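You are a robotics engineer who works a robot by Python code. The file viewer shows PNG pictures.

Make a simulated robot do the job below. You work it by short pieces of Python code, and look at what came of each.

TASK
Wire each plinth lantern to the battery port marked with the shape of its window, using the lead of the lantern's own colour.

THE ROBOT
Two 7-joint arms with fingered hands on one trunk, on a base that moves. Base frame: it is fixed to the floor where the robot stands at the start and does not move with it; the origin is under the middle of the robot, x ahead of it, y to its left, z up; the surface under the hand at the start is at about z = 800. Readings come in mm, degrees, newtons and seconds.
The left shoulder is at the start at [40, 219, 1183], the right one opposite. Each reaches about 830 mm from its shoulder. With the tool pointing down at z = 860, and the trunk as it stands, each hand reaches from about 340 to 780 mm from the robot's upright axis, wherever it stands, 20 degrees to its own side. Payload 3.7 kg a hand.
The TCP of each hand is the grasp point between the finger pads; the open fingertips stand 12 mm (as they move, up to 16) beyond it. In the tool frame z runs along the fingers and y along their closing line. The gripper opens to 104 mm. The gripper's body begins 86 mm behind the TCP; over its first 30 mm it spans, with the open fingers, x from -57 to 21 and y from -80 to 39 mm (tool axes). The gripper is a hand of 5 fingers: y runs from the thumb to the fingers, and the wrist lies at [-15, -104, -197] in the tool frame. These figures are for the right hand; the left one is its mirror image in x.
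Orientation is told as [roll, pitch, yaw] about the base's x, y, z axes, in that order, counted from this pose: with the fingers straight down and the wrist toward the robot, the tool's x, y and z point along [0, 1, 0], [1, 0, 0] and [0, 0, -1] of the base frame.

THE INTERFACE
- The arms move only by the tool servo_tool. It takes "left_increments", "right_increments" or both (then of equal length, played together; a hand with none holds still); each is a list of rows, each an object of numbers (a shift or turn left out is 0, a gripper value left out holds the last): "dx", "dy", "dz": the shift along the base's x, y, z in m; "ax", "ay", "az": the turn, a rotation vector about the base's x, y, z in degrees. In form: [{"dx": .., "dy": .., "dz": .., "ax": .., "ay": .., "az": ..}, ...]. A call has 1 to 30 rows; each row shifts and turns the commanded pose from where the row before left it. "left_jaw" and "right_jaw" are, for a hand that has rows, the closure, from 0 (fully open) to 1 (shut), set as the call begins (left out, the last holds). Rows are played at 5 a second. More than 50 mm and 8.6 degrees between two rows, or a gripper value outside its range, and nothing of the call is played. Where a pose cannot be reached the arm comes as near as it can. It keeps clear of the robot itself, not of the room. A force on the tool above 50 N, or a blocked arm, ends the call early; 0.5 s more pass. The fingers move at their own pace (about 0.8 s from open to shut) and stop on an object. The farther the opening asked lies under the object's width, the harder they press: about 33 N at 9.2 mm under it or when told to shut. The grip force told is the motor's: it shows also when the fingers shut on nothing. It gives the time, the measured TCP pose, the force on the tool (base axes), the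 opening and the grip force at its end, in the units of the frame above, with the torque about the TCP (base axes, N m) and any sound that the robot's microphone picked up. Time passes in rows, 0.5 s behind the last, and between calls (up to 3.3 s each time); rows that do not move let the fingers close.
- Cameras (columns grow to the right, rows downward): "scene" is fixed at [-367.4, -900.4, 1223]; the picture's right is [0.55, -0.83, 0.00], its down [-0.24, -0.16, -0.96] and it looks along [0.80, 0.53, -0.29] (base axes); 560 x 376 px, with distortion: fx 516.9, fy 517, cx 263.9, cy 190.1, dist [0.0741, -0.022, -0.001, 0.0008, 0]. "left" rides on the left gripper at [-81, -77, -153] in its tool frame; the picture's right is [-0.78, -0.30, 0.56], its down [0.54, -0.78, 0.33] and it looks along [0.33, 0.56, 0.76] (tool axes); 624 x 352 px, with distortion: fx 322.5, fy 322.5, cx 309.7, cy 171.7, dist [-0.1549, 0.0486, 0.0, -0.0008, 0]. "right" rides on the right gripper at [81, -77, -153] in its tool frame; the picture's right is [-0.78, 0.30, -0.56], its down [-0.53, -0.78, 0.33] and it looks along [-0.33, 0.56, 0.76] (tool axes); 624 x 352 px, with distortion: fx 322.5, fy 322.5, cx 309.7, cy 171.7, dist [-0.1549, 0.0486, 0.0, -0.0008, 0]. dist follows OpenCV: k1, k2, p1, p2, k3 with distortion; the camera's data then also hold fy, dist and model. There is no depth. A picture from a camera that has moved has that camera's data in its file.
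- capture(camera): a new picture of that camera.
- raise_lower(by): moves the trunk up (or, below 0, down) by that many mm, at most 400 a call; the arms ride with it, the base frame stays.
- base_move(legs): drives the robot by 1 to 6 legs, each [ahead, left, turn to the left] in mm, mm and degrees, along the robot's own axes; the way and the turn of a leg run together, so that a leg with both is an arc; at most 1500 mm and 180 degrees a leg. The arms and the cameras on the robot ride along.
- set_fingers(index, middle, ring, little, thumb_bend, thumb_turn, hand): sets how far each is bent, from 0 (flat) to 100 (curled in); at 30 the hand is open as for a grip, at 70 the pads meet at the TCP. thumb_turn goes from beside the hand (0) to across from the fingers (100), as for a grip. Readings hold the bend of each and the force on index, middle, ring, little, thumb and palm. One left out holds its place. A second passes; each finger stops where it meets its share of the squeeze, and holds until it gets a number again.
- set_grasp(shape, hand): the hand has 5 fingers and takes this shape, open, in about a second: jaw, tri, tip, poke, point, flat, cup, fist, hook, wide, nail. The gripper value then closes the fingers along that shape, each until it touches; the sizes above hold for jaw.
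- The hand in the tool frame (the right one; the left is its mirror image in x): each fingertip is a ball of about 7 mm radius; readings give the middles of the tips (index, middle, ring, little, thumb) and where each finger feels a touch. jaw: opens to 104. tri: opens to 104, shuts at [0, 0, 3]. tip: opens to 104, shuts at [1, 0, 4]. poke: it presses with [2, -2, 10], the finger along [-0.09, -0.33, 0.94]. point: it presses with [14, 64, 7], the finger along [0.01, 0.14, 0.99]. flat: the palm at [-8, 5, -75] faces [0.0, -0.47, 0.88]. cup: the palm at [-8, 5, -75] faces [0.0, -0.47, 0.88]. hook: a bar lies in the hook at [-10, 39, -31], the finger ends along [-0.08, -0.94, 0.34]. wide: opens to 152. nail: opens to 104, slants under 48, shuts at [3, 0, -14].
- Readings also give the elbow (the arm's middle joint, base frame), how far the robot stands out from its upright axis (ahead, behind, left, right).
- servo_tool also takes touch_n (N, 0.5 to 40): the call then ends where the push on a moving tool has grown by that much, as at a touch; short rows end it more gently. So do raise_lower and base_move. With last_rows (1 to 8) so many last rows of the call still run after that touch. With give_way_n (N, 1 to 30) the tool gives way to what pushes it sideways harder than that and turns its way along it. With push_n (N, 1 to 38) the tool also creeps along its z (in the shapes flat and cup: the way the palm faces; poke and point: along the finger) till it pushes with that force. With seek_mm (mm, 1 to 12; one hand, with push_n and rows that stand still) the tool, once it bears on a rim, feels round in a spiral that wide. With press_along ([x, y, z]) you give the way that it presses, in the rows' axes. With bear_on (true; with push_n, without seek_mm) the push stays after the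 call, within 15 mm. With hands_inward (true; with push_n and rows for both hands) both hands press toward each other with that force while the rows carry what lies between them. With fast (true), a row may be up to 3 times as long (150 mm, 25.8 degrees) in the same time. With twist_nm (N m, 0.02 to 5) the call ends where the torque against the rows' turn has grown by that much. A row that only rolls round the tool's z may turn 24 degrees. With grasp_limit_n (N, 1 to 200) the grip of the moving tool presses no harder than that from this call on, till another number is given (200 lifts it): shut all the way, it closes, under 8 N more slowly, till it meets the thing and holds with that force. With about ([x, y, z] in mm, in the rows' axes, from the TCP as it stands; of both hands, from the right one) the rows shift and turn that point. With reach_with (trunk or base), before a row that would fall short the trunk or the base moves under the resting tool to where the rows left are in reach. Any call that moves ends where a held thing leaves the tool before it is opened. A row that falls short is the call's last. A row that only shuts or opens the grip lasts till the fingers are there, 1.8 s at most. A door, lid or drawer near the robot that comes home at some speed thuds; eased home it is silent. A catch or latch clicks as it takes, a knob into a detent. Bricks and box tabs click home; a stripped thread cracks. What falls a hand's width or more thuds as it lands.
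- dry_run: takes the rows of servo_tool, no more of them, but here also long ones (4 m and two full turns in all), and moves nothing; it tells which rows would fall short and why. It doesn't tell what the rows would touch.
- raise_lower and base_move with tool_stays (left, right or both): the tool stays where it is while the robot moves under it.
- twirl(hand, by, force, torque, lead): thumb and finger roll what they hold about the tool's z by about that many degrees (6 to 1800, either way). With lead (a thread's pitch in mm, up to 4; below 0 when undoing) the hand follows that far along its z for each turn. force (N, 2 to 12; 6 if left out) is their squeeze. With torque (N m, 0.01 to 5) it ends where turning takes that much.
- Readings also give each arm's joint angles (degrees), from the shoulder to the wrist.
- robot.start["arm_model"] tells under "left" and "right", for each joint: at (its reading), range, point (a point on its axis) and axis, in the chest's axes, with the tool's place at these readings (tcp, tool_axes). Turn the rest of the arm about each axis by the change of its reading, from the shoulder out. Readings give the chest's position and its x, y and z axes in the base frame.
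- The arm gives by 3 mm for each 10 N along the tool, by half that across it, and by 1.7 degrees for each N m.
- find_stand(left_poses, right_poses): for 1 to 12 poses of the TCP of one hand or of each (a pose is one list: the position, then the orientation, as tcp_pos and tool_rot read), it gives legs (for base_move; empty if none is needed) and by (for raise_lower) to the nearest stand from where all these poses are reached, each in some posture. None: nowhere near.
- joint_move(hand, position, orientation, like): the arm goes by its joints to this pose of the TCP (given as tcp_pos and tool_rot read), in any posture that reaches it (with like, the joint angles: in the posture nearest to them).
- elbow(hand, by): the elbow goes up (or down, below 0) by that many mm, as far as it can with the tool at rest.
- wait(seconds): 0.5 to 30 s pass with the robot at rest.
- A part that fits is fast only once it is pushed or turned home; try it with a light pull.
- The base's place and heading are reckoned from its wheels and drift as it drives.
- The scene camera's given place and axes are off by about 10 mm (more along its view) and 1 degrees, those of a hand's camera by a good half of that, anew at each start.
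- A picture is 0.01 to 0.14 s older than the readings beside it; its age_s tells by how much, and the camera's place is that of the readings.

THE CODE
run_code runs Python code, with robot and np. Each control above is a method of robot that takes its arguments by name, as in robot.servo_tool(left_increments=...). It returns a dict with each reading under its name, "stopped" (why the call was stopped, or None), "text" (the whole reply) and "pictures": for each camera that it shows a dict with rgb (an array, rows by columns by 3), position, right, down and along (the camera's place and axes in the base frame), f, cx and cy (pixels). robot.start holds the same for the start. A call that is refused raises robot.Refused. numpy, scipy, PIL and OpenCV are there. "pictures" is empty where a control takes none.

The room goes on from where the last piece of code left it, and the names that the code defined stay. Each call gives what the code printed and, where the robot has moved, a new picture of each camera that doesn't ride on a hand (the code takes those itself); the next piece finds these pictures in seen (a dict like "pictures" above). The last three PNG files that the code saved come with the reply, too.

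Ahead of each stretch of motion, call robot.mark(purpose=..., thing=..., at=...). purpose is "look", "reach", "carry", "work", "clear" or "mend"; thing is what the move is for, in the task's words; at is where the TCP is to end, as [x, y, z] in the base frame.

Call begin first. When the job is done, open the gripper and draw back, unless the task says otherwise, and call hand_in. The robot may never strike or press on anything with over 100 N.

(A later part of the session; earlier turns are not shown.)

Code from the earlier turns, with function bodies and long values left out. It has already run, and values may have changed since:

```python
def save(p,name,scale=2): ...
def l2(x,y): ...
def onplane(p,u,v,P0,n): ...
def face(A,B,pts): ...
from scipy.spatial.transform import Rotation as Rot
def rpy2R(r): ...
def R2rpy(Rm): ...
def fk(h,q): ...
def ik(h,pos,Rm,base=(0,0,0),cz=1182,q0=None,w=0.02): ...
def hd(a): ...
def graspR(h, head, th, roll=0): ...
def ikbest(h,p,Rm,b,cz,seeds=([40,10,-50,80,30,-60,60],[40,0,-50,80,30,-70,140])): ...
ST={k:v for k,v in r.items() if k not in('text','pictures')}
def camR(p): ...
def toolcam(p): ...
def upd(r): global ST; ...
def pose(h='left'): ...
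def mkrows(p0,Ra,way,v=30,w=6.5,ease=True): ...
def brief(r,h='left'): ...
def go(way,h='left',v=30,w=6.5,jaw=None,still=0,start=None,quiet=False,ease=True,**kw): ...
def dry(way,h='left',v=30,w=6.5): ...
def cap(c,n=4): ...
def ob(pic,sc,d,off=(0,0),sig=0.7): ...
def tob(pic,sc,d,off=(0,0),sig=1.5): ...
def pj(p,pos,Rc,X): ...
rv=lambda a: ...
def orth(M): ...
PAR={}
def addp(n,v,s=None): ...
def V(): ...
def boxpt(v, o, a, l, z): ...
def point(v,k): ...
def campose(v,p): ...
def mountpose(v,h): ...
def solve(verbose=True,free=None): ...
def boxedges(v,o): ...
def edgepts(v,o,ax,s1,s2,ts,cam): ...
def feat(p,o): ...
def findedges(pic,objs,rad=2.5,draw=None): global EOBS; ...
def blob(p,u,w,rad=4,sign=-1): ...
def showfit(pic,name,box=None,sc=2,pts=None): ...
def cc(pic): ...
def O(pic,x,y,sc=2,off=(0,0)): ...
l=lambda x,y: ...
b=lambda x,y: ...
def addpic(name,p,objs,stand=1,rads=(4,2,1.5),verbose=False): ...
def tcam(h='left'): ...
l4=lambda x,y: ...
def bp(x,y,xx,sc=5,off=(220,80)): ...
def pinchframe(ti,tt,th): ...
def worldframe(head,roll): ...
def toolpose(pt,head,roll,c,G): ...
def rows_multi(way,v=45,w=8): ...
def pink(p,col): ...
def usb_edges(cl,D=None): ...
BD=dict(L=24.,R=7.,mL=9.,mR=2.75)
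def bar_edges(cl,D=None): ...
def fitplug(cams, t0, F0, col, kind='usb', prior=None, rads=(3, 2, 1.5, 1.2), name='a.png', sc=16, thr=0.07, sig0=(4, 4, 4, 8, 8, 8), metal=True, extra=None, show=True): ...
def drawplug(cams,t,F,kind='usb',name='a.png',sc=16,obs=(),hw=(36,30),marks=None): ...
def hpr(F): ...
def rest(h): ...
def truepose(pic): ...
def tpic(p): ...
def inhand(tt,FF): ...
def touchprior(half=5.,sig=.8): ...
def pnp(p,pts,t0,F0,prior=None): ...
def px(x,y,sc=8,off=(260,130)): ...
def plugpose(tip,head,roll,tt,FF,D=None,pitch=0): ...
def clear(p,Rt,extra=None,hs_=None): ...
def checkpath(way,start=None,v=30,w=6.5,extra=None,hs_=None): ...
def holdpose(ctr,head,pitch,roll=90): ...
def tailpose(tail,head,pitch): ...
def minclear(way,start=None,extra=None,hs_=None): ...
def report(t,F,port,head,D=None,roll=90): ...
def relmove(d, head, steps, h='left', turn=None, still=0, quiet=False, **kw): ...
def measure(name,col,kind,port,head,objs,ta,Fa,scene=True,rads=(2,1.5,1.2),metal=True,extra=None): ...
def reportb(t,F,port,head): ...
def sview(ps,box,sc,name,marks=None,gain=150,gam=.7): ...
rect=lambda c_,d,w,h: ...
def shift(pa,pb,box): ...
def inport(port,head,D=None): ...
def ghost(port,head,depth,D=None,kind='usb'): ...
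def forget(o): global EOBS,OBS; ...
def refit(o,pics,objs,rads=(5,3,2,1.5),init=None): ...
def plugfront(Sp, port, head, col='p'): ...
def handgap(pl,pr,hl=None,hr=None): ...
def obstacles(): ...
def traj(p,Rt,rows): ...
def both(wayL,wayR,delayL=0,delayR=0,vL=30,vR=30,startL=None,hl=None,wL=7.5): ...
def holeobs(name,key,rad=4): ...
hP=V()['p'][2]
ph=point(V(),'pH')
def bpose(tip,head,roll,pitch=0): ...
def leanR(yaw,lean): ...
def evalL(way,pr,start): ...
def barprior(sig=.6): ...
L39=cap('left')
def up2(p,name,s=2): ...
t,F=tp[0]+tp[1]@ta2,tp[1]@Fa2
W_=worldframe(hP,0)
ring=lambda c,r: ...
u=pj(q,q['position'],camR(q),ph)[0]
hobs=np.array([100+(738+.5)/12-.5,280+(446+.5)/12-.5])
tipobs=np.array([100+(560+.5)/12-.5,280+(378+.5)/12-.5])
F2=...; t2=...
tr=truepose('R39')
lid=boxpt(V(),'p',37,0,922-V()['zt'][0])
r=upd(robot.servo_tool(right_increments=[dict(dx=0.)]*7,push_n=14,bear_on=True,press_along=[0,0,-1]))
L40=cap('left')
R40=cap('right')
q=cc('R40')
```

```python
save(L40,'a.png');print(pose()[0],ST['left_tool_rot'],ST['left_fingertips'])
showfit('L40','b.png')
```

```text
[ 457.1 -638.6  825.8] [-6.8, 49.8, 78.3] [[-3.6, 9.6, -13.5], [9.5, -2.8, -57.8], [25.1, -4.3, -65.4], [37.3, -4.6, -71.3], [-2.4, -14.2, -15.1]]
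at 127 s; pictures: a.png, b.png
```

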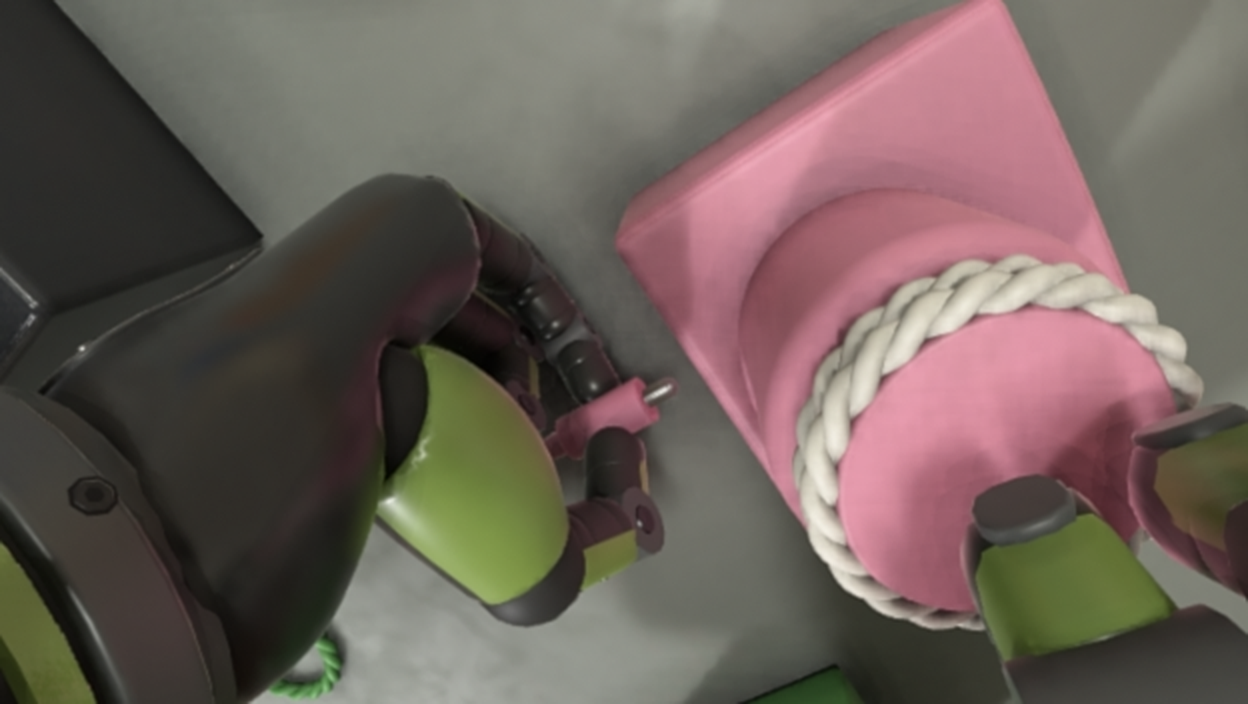

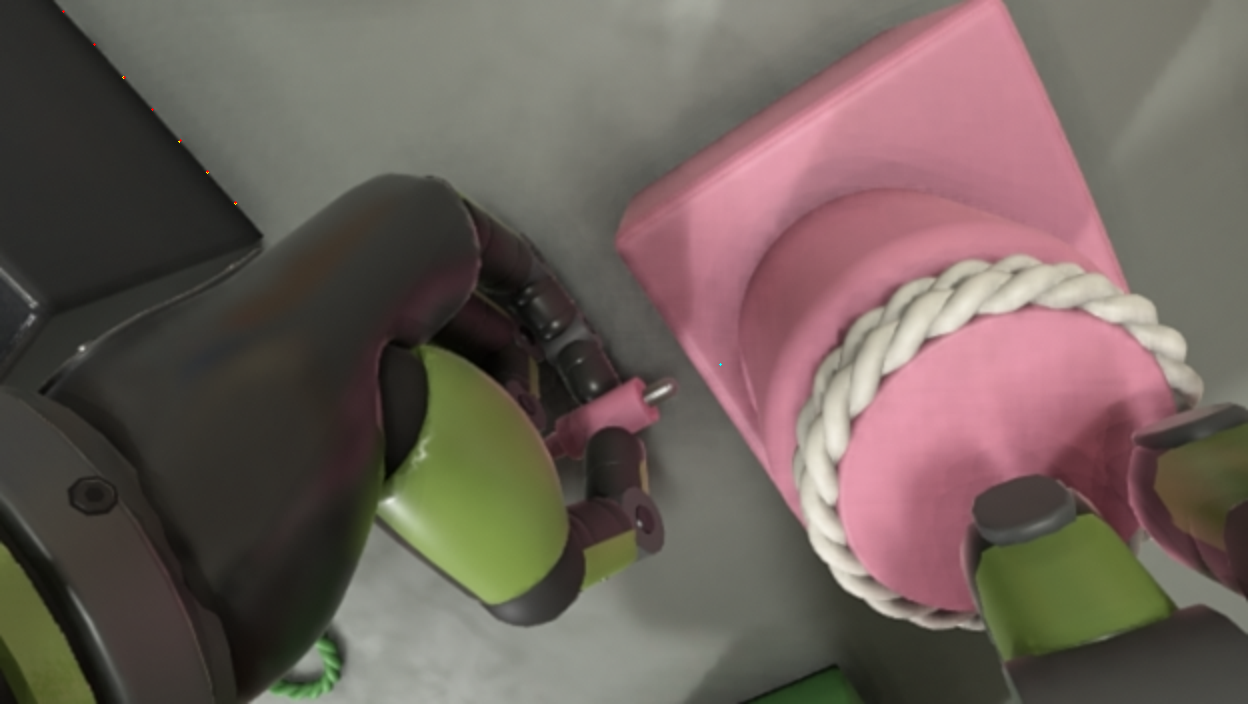

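```python
PAR['n_L40'][0]=PAR['n_L39'][0].copy();addpic('L40',L40,'pb',rads=(6,4,2,1.5));print(L40['position']-L39['position'])
tp=truepose('L40');print(tp[0])
tp39=truepose('L39');ta=tp39[1].T@(t2-tp39[0]);Fa=tp39[1].T@F2;inhand(ta,Fa)
def anchor(name,X,uv):
    q=cc(name);u=pj(q,q['position'],camR(q),X)[0];print('anchor shift',np.array(uv)-u);q['cx']+=uv[0]-u[0];q['cy']+=uv[1]-u[1];return q
sview([R40],(150,295,180,320),30,'c.png',gain=160)
t,F=tp[0]+tp[1]@ta,tp[1]@Fa;reportb(t,F,ph,hP)
showfit('L40','b.png')
```

```text
L40 [ 1.5  -2.57 -0.46 -0.14 -0.02  0.01] 60
[-1.6  2.7  0.5]
[ 459.5 -640.1  824.2]
centre [ -3.3  -0.9 -11.3] axis [-0.994 -0.027  0.104] n [-0.025  1.     0.016]
tips in plug frame [array([-0.2, 10.4,  2.4]), array([ -0.9, -13.4,   3.6])]
touch in plug frame [array([-1. ,  6. ,  2.2]), array([-0.9, -7.1,  3. ])]
tip rel port (in,left,up) [-11.21  -0.12   1.82] axis yaw, pitch [-2.   1.7]
at 127 s; pictures: c.png, b.png
```

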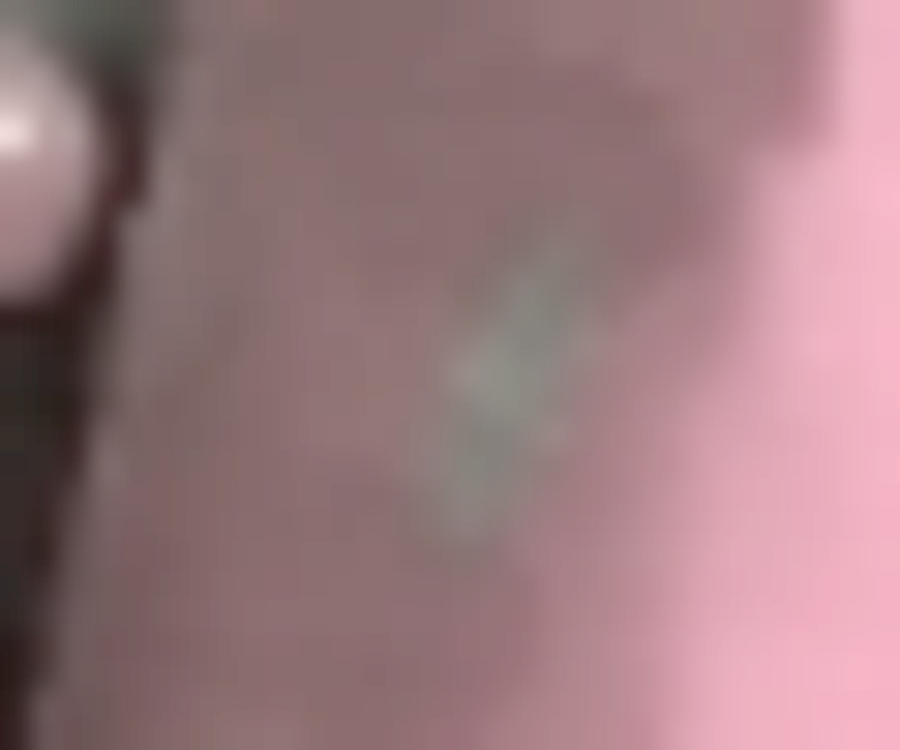

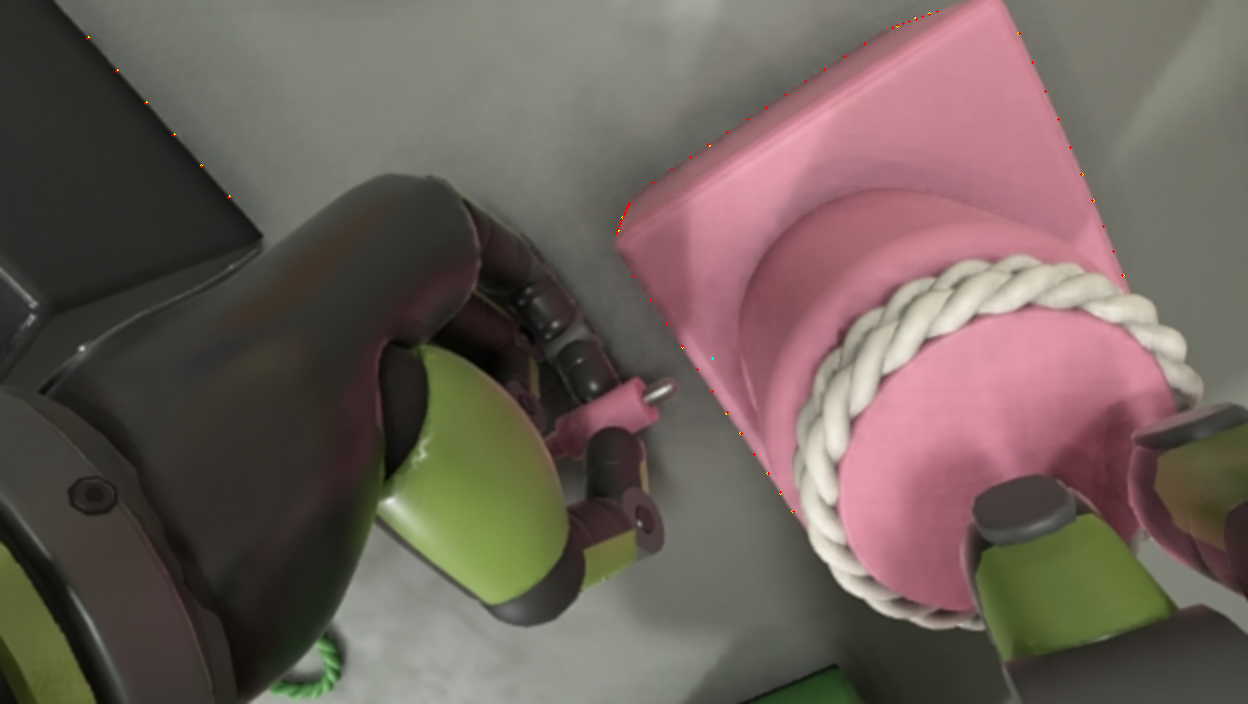

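```python
def tgo(target,tpnow,n=4,still=0,**kw):
    # move by the true-frame difference
    p0,R0_=pose();d=target[0]-tpnow[0];dR=target[1]@tpnow[1].T;a=np.degrees(Rot.from_matrix(dR).as_rotvec())
    rows=[dict(dx=float(d[0]/n/1000),dy=float(d[1]/n/1000),dz=float(d[2]/n/1000),ax=float(a[0]/n),ay=float(a[1]/n),az=float(a[2]/n))]*n+[dict(dx=0.)]*still
    print('shift',d,'turn',a);r=upd(robot.servo_tool(left_increments=rows,**kw));print(r['stopped'],pose()[0]-p0,r['left_wrist_force']);return r
def aligned(t,F,tp,port,head,depth,D,left=0,up=0):
    # smallest turn that puts the plug's axis on the port's, tip at that depth
    W_=worldframe(head,0);ax=np.cross(F[:,0],W_[:,0]);dR=Rot.from_rotvec(ax/np.linalg.norm(ax)*np.arcsin(np.linalg.norm(ax))).as_matrix()
    tip=t+F[:,0]*(D['L']/2+D['mL']);return port+W_@np.array([depth,left,up])+dR@(tp[0]-tip),dR@tp[1]
robot.mark(purpose='work',thing='pink lead, round plug into the pink lantern',at=[478,-642,823])
r=tgo(aligned(t,F,tp,ph,hP,-2.5,BD,0,-.2),tp,4)
L41=cap('left');R41=cap('right')
def addlike(name,p,objs,like,rads=(6,4,2,1.5)):
    addp('n_'+name,[0]*6,[.7,.7,.7,.15,.15,.15]);PAR['n_'+name][0]=PAR['n_'+like][0].copy();addpic(name,p,objs,rads=rads)
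addlike('L41',L41,'pb','L39');addlike('R41',R41,'pub','R40')
tp=truepose('L41');t,F=tp[0]+tp[1]@ta,tp[1]@Fa;reportb(t,F,ph,hP)
q=cc('R41');q['cx']-=.7
t2,F2=fitplug([cc('L41'),q],t,F,'p','bar',rads=(3,2,1.5,1.2),thr=.1);reportb(t2,F2,ph,hP)
sview([R41],(135,285,185,325),22,'c.png',gain=180)
```

```text
shift [ 8.5 -2.2 -1.3] turn [0.3 1.7 2. ]
None [ 8.9 -1.  -1.5] [-0.3, -0.1, -1.0]
L41 [ 1.65 -1.45  0.89 -0.12 -0.08  0.13] 62
R41 [-1.59 -4.19  0.29 -0.27 -0.03 -0.29] 99
tip rel port (in,left,up) [-1.53  0.65 -1.59] axis yaw, pitch [0.1 0.1]
fit [-1.1  0.4 -0.8  0.1  2.3  0.2] sd [0.1  0.1  0.08 7.34 0.5  0.68] n 47 cost 14.1
tip rel port (in,left,up) [-2.66 -0.38 -3.08] axis yaw, pitch [-1.6 -1.6]
at 130 s; pictures: scene, a.png, c.png
```

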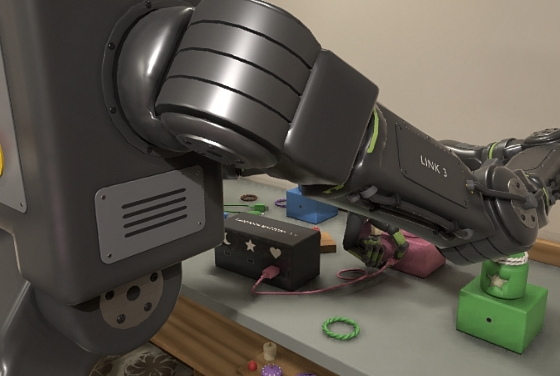

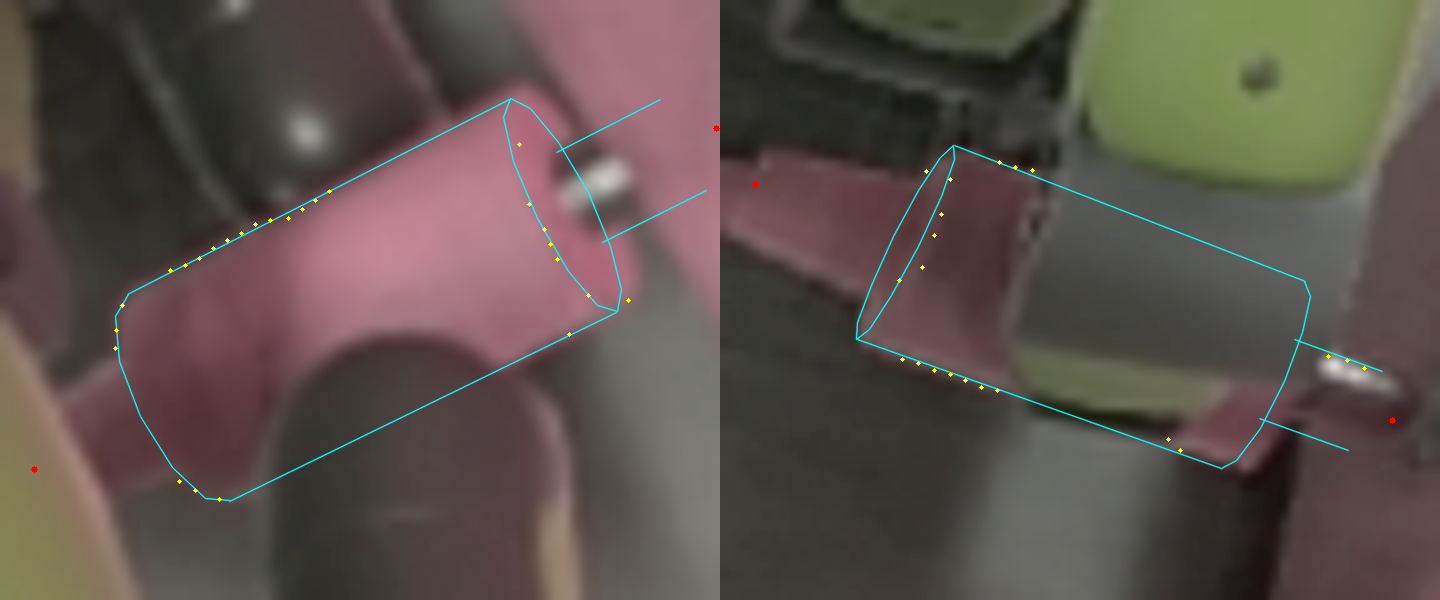

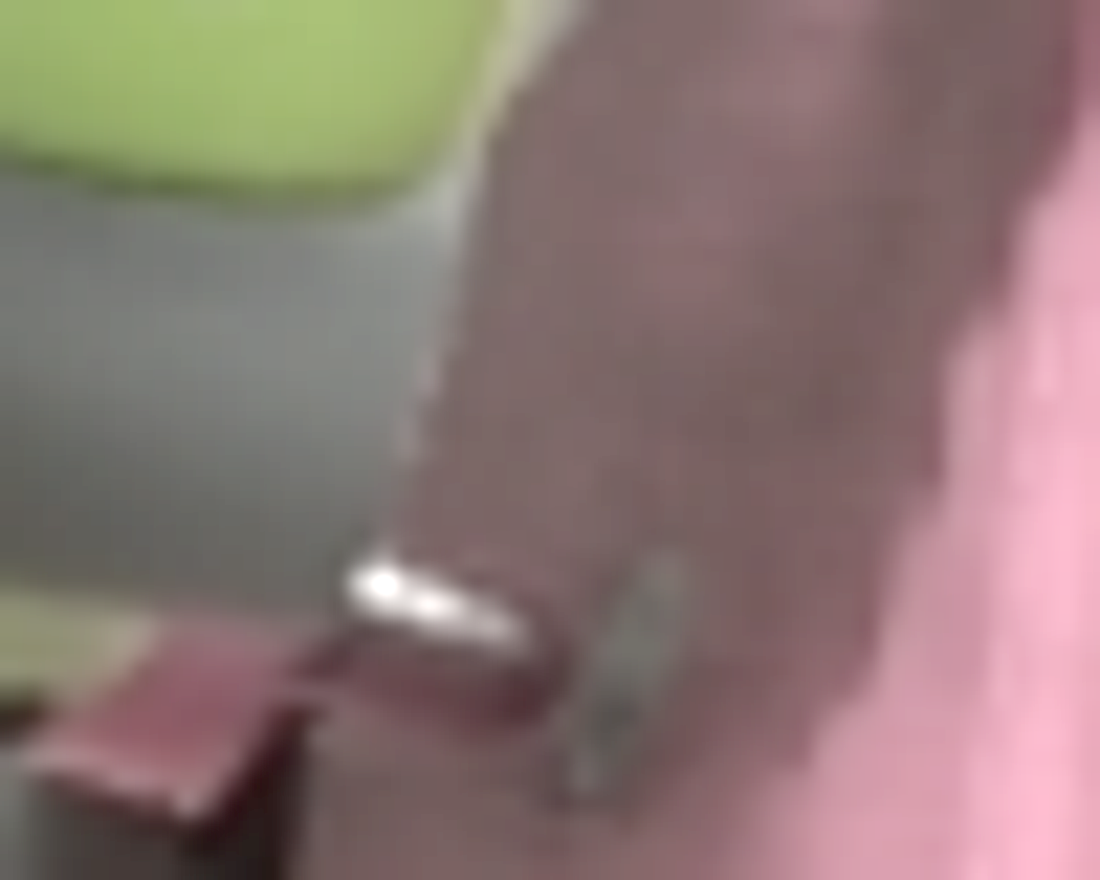

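```python
def jac(q,X,W_): 
    u=pj(q,q['position'],camR(q),X)[0];return u,np.stack([pj(q,q['position'],camR(q),X+W_[:,i])[0]-u for i in range(3)],1)
for nm,hl_,ho in(('R39',[145.8,309.4],[161.0,316.7]),('R41',[157.9,313.2],[163.1,315.6])):
    q=cc(nm);u,J=jac(q,ph,W_);n=np.array([J[1,0],-J[0,0]]);n/=np.linalg.norm(n);print(nm,u,J.round(2).tolist(),'perp per mm',n@J,'highlight perp px',n@(np.array(hl_)-ho),'along mm',(np.array(hl_)-ho)@J[:,0]/(J[:,0]@J[:,0]))
q=cc('L41');u,J=jac(q,ph,W_);n=np.array([J[1,0],-J[0,0]]);n/=np.linalg.norm(n);print(n@J)
print(shift(L39,L41,(275,185,325,235)))
tip=t+F[:,0]*22
sview([R41],(135,285,185,325),22,'c.png',[ring(ph,3),ring(tip,2.7),ring(t+F[:,0]*12.5,6.5)],gain=180)
sview([L41],(270,165,370,245),11,'b.png',[ring(ph,3),ring(tip,2.7),ring(t+F[:,0]*12.5,6.5)],gain=220)
showfit('L41','a.png')
```

```text
R39 [161.9 316.6] [[1.34, 0.21, 0.61], [0.41, -1.21, -0.76]] perp per mm [0.  1.2 0.9] highlight perp px 2.5659179269396803 along mm -11.888004989386252
R41 [164.1 314.8] [[1.35, 0.21, 0.63], [0.42, -1.21, -0.78]] perp per mm [0.  1.2 0.9] highlight perp px 0.739787090401047 along mm -4.005298894529264
[-0.   1.8 -0.7]
([0.01, 0.03], 0.984)
at 130 s; pictures: c.png, b.png, a.png
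```

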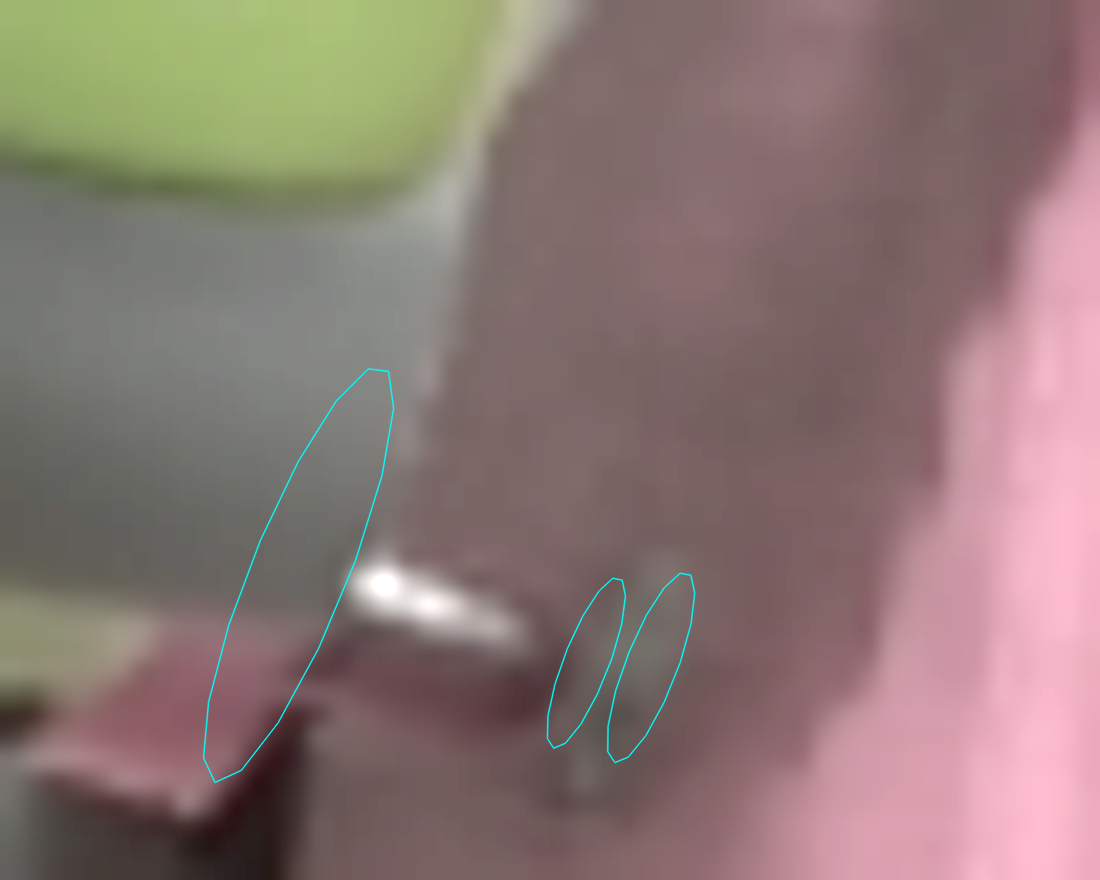

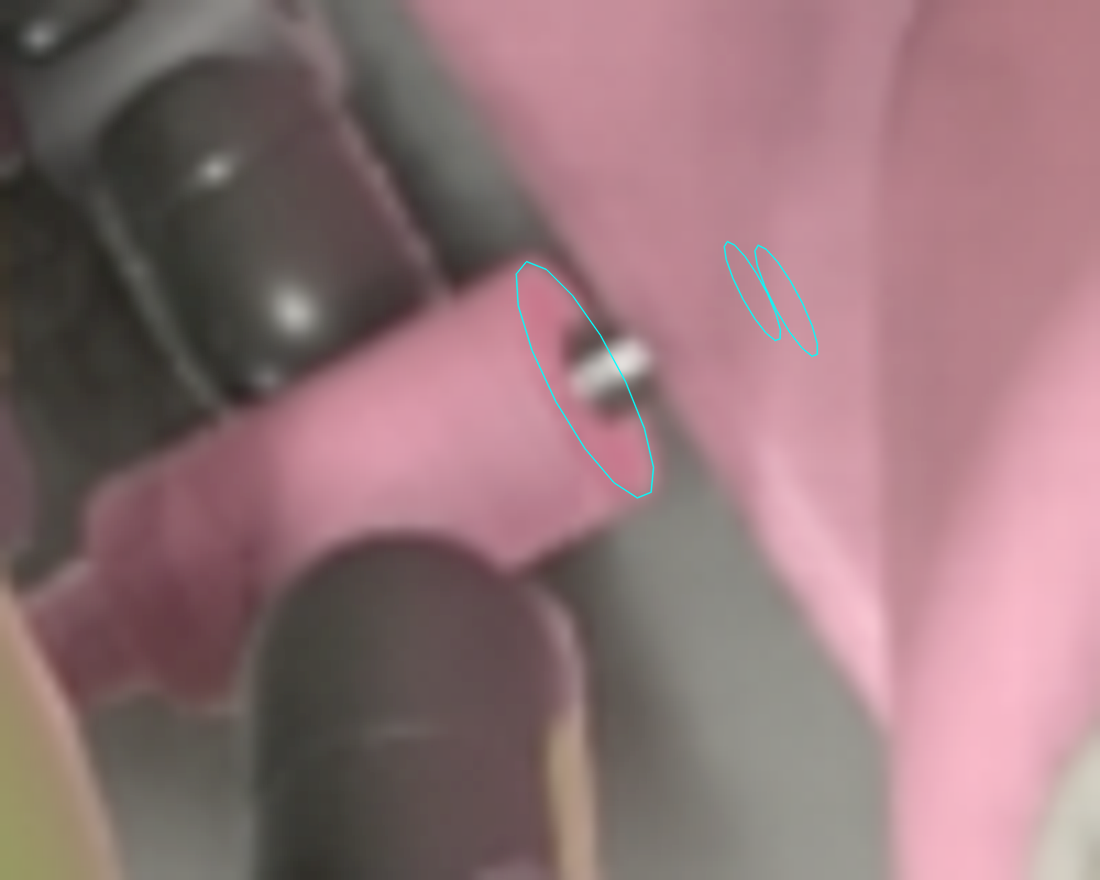

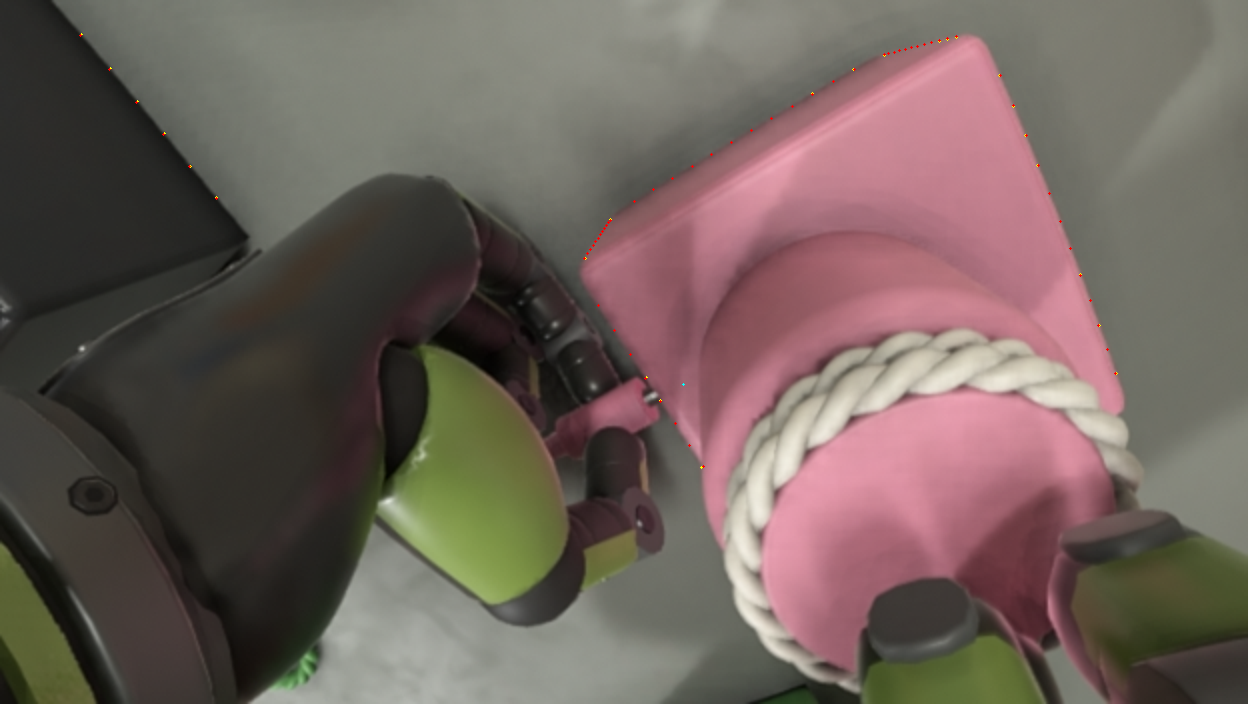

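```python
r=relmove([(1,-.6,1.3),(9,0,0)],hP,[2,9],touch_n=3.5)
L42=cap('left');R42=cap('right')
addlike('L42',L42,'pb','L41');addlike('R42',R42,'pub','R41')
tp=truepose('L42');t,F=tp[0]+tp[1]@ta,tp[1]@Fa;reportb(t,F,ph,hP)
print(shift(L39,L42,(275,195,310,235)))
sview([R42],(125,275,195,330),16,'c.png',gain=180)
sview([L42],(255,165,355,245),11,'b.png',gain=220)
```

```text
t 131.9 stopped: stopped in row 9 (left hand): the force on the tool changed by as much as was asked; the commanded pose now lies on the row's line, as far along as the tool got
   tcp_pos [471.0, -643.3, 824.3]
   tool_rot [-4.4, 49.4, 82.2]
   wrist_force [0.3, 0.2, -0.3]
   moment [0.02, -0.03, 0.03]
   opening 7.1
   grasp_force 6.2
   finger forces [5.4, 0.1, 0.1, 0.0, 5.3, 0.0]
   fingertips [[-4.5, 8.7, -13.8], [9.5, -2.8, -57.8], [25.1, -4.3, -65.4], [37.3, -4.6, -71.3], [-3.4, -13.2, -15.0]]
   joint angles [59.4, -1.3, -62.2, 55.0, 54.7, -81.0, 141.9]
   elbow [275.7, -319.3, 1032.1]
   left_touch [[-2.9, 4.8, -12.7], None, None, None, [-3.8, -7.9, -14.1]]
   right_still pressing with 14
   right_touch [None, None, None, None, [4.1, -17.1, 12.7]]
   left joints allow a turn about the tool's z of [180.0, -30.0]
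   stopped in row 9 (left hand) the force on the tool changed by as much as was asked; the commanded pose now lies on the row's line, as far along as the tool got
   moved (in,left,up) [ 5.6 -2.8  0. ] force [ 0.3  0.2 -0.3]
L42 [ 1.47 -0.91  0.03 -0.08 -0.01 -0.02] 61
R42 [-1.48 -3.56  0.37 -0.37 -0.04 -0.24] 104
tip rel port (in,left,up) [ 2.64 -1.    0.  ] axis yaw, pitch [-0.   0.1]
([0.49, -0.23], 0.95)
at 132 s; pictures: scene, c.png, b.png
```

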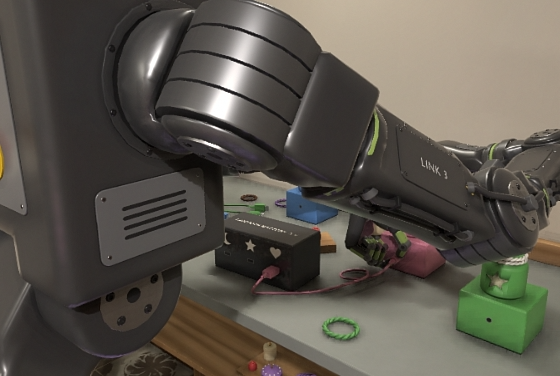

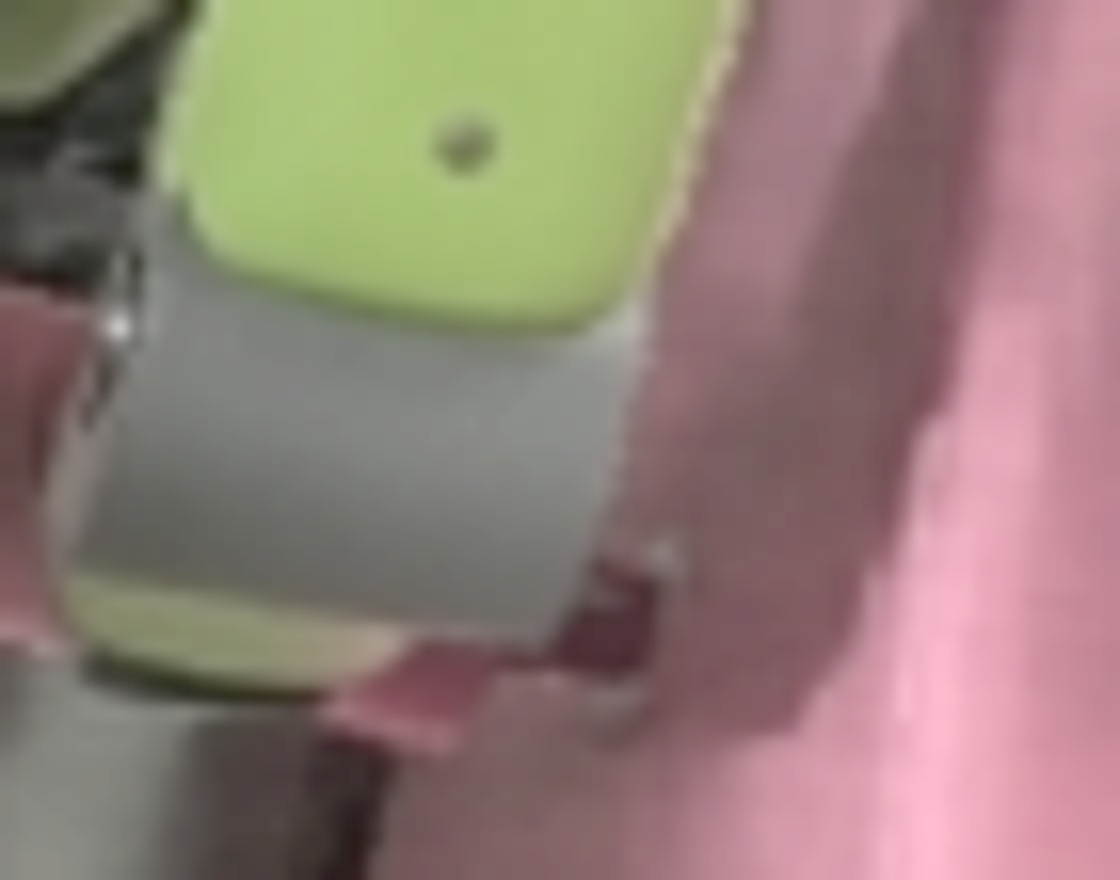

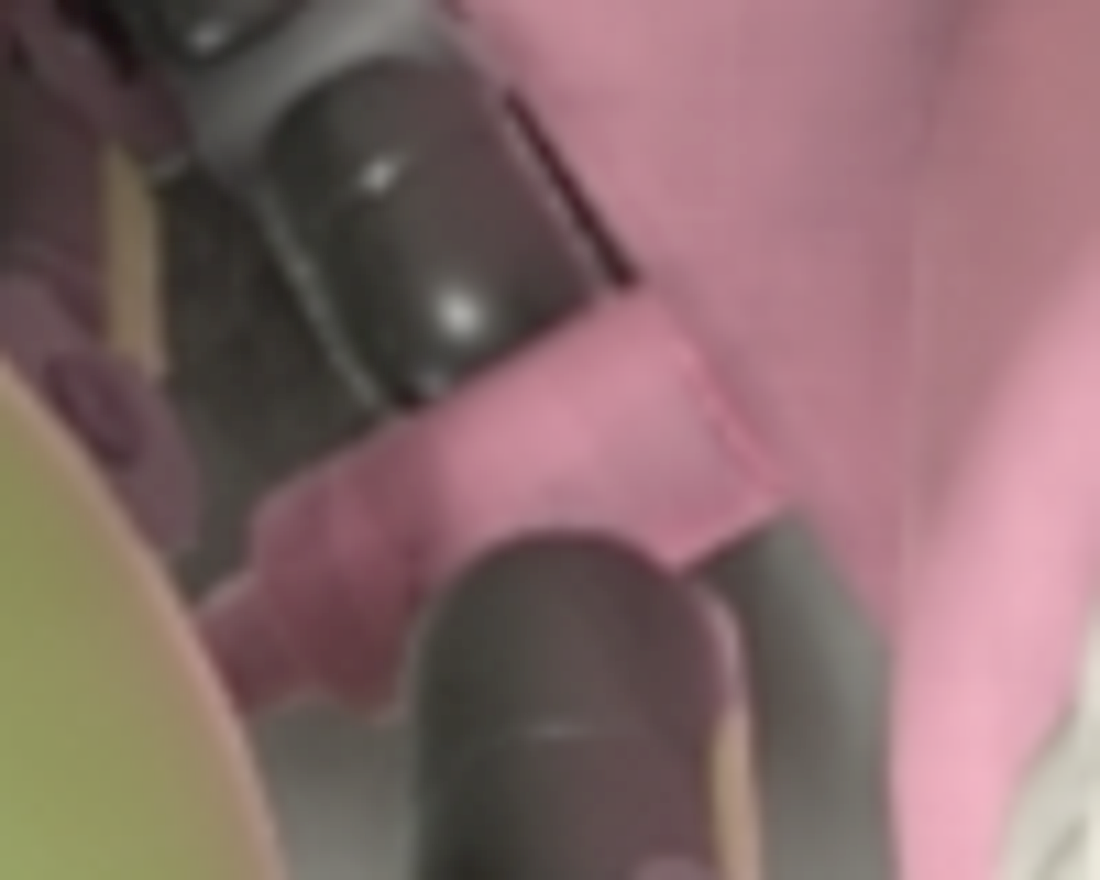

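```python
r=relmove([(0,0,0),(13,.5,0)],hP,[2,10],touch_n=13,left_jaw=1.0,grasp_limit_n=16)
print(r.get('heard'))
L43=cap('left');R43=cap('right')
addlike('L43',L43,'pb','L42');addlike('R43',R43,'pub','R42')
tp=truepose('L43');t,F=tp[0]+tp[1]@ta,tp[1]@Fa;reportb(t,F,ph,hP)
print(shift(L39,L43,(275,195,310,235)))
sview([R43],(115,265,195,330),14,'c.png',gain=180)
sview([L43],(255,165,355,245),11,'b.png',gain=220)
```

```text
t 134.7 stopped: stopped in row 11 (left hand): the force on the tool changed by as much as was asked; the commanded pose now lies on the row's line, as far along as the tool got
   tcp_pos [475.0, -643.9, 824.8]
   tool_rot [-3.6, 49.7, 82.8]
   wrist_force [-6.5, 3.1, 0.9]
   moment [-0.01, -0.1, 0.09]
   opening 6.2
   grasp_force 16.2
   finger forces [15.4, 0.0, 0.1, 0.0, 15.2, 0.0]
   fingertips [[-4.5, 8.7, -13.8], [8.8, -2.3, -59.1], [25.1, -4.3, -65.4], [37.3, -4.6, -71.3], [-2.8, -11.6, -16.3]]
   joint angles [63.1, -0.8, -69.0, 52.5, 62.1, -77.3, 142.5]
   elbow [286.3, -318.6, 1047.8]
   left_touch [[-3.2, 4.4, -13.5], None, None, None, [-2.7, -8.4, -14.9]]
   right_still pressing with 14
   right_touch [None, None, None, None, [3.5, -16.3, 11.9]]
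   left joints allow a turn about the tool's z of [180.0, -30.0]
   stopped in row 11 (left hand) the force on the tool changed by as much as was asked; the commanded pose now lies on the row's line, as far along as the tool got
   moved (in,left,up) [4.  0.1 0.5] force [-6.9  1.9  0.9]
None
L43 [ 1.91 -1.15 -0.47 -0.13 -0.07  0.03] 60
R43 [-1.94 -5.34  1.99 -0.22 -0.11 -0.21] 100
tip rel port (in,left,up) [ 6.89 -1.47 -0.41] axis yaw, pitch [ 0.1 -0.3]
([0.78, -2.04], 0.915)
at 135 s; pictures: scene, c.png, b.png
```

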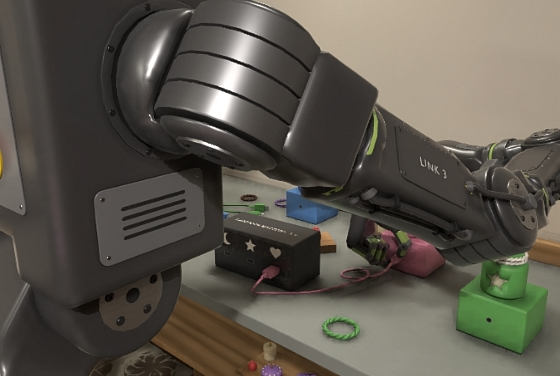

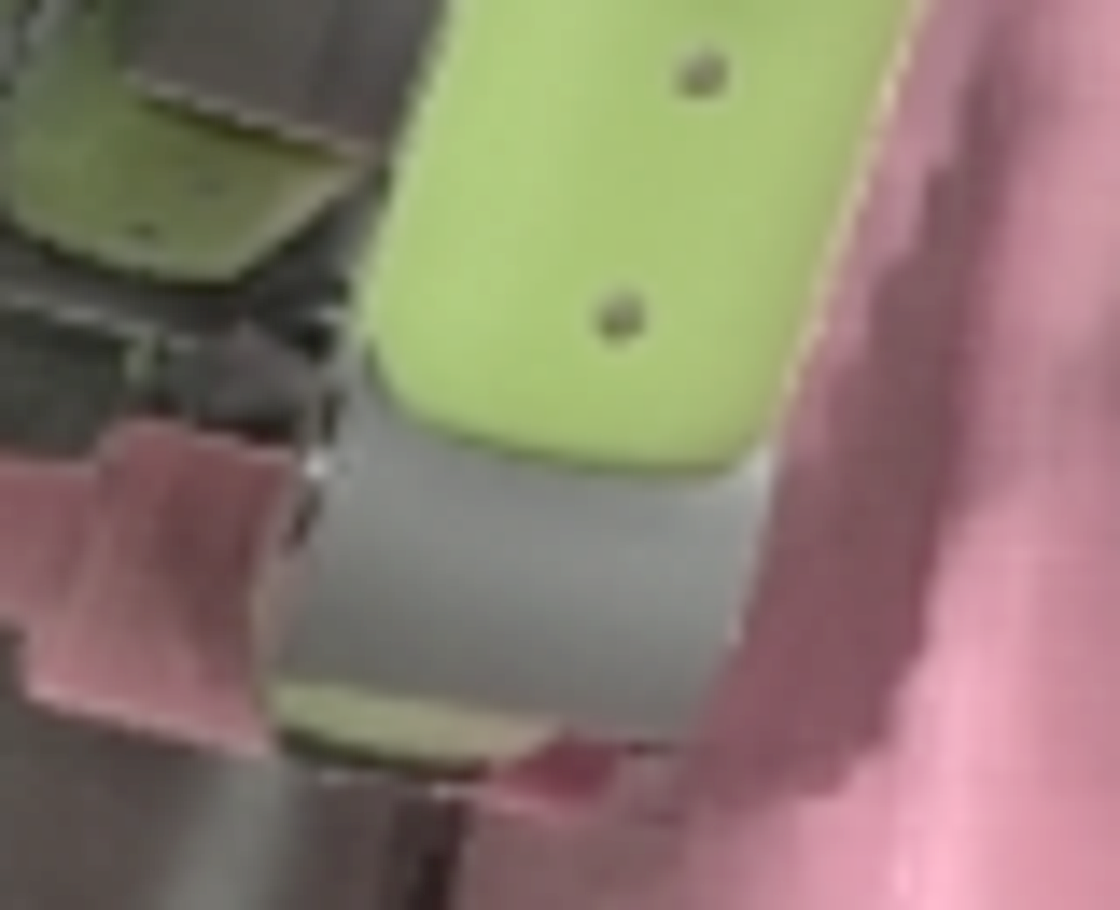

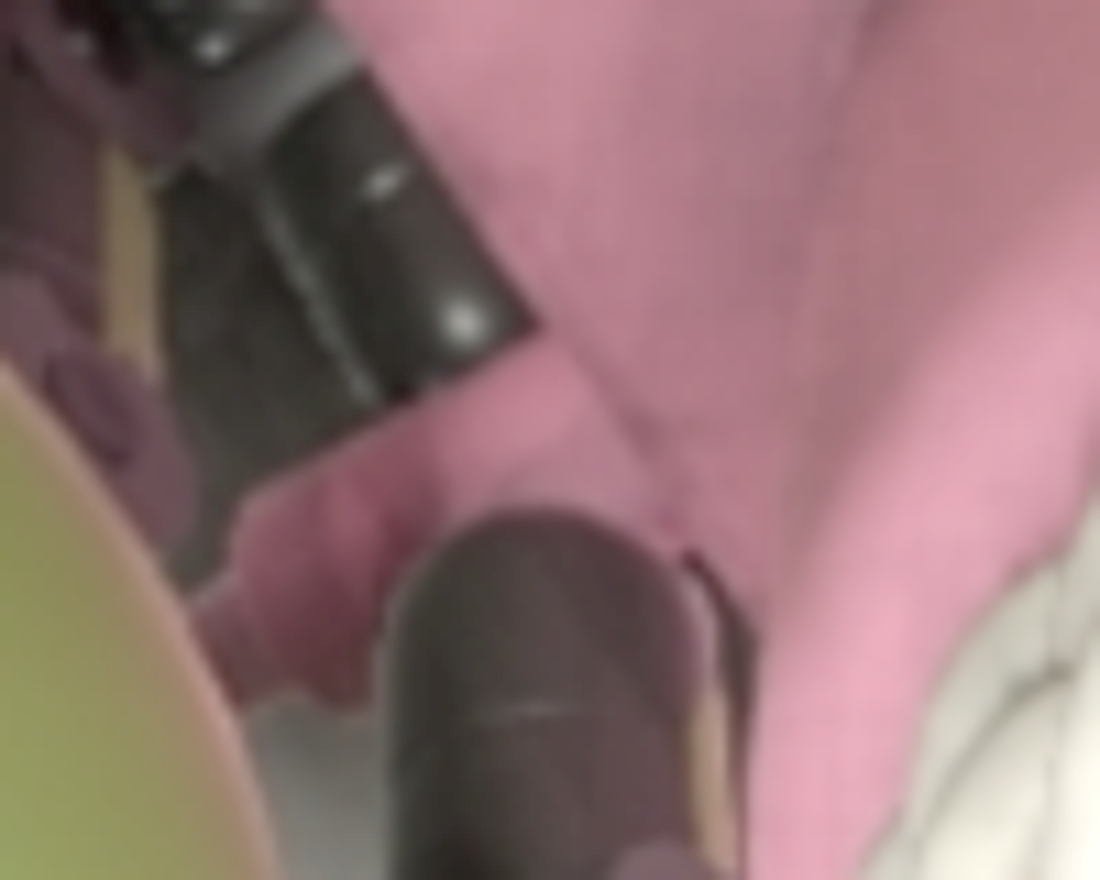

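```python
def barline(t,F,q):
    return [np.array([A,B])@F.T+t for nm,A,B,sil,c0 in bar_edges(F.T@(q['position']-t)) if nm=='body']
def ghostbar(depth,yaw=0,pitch=0,port=None,head=None):
    port=ph if port is None else port;head=hP if head is None else head
    F=rv(-pitch*hd(head+90))@worldframe(head+yaw,0);return port+F[:,0]*(depth-22),F
tg,Fg=ghostbar(6.5)
sview([R43],(110,265,190,330),14,'c.png',barline(tg,Fg,cc('R43'))+[ring(ph,3)],gain=180)
sview([L43],(255,165,355,245),11,'b.png',barline(tg,Fg,cc('L43'))+[ring(ph,3)],gain=220)
S43=cap('scene',6);sview([S43],(365,235,425,280),18,'a.png',barline(tg,Fg,cc(S43)),gain=180)
```

```text
at 135 s; pictures: c.png, b.png, a.png
```

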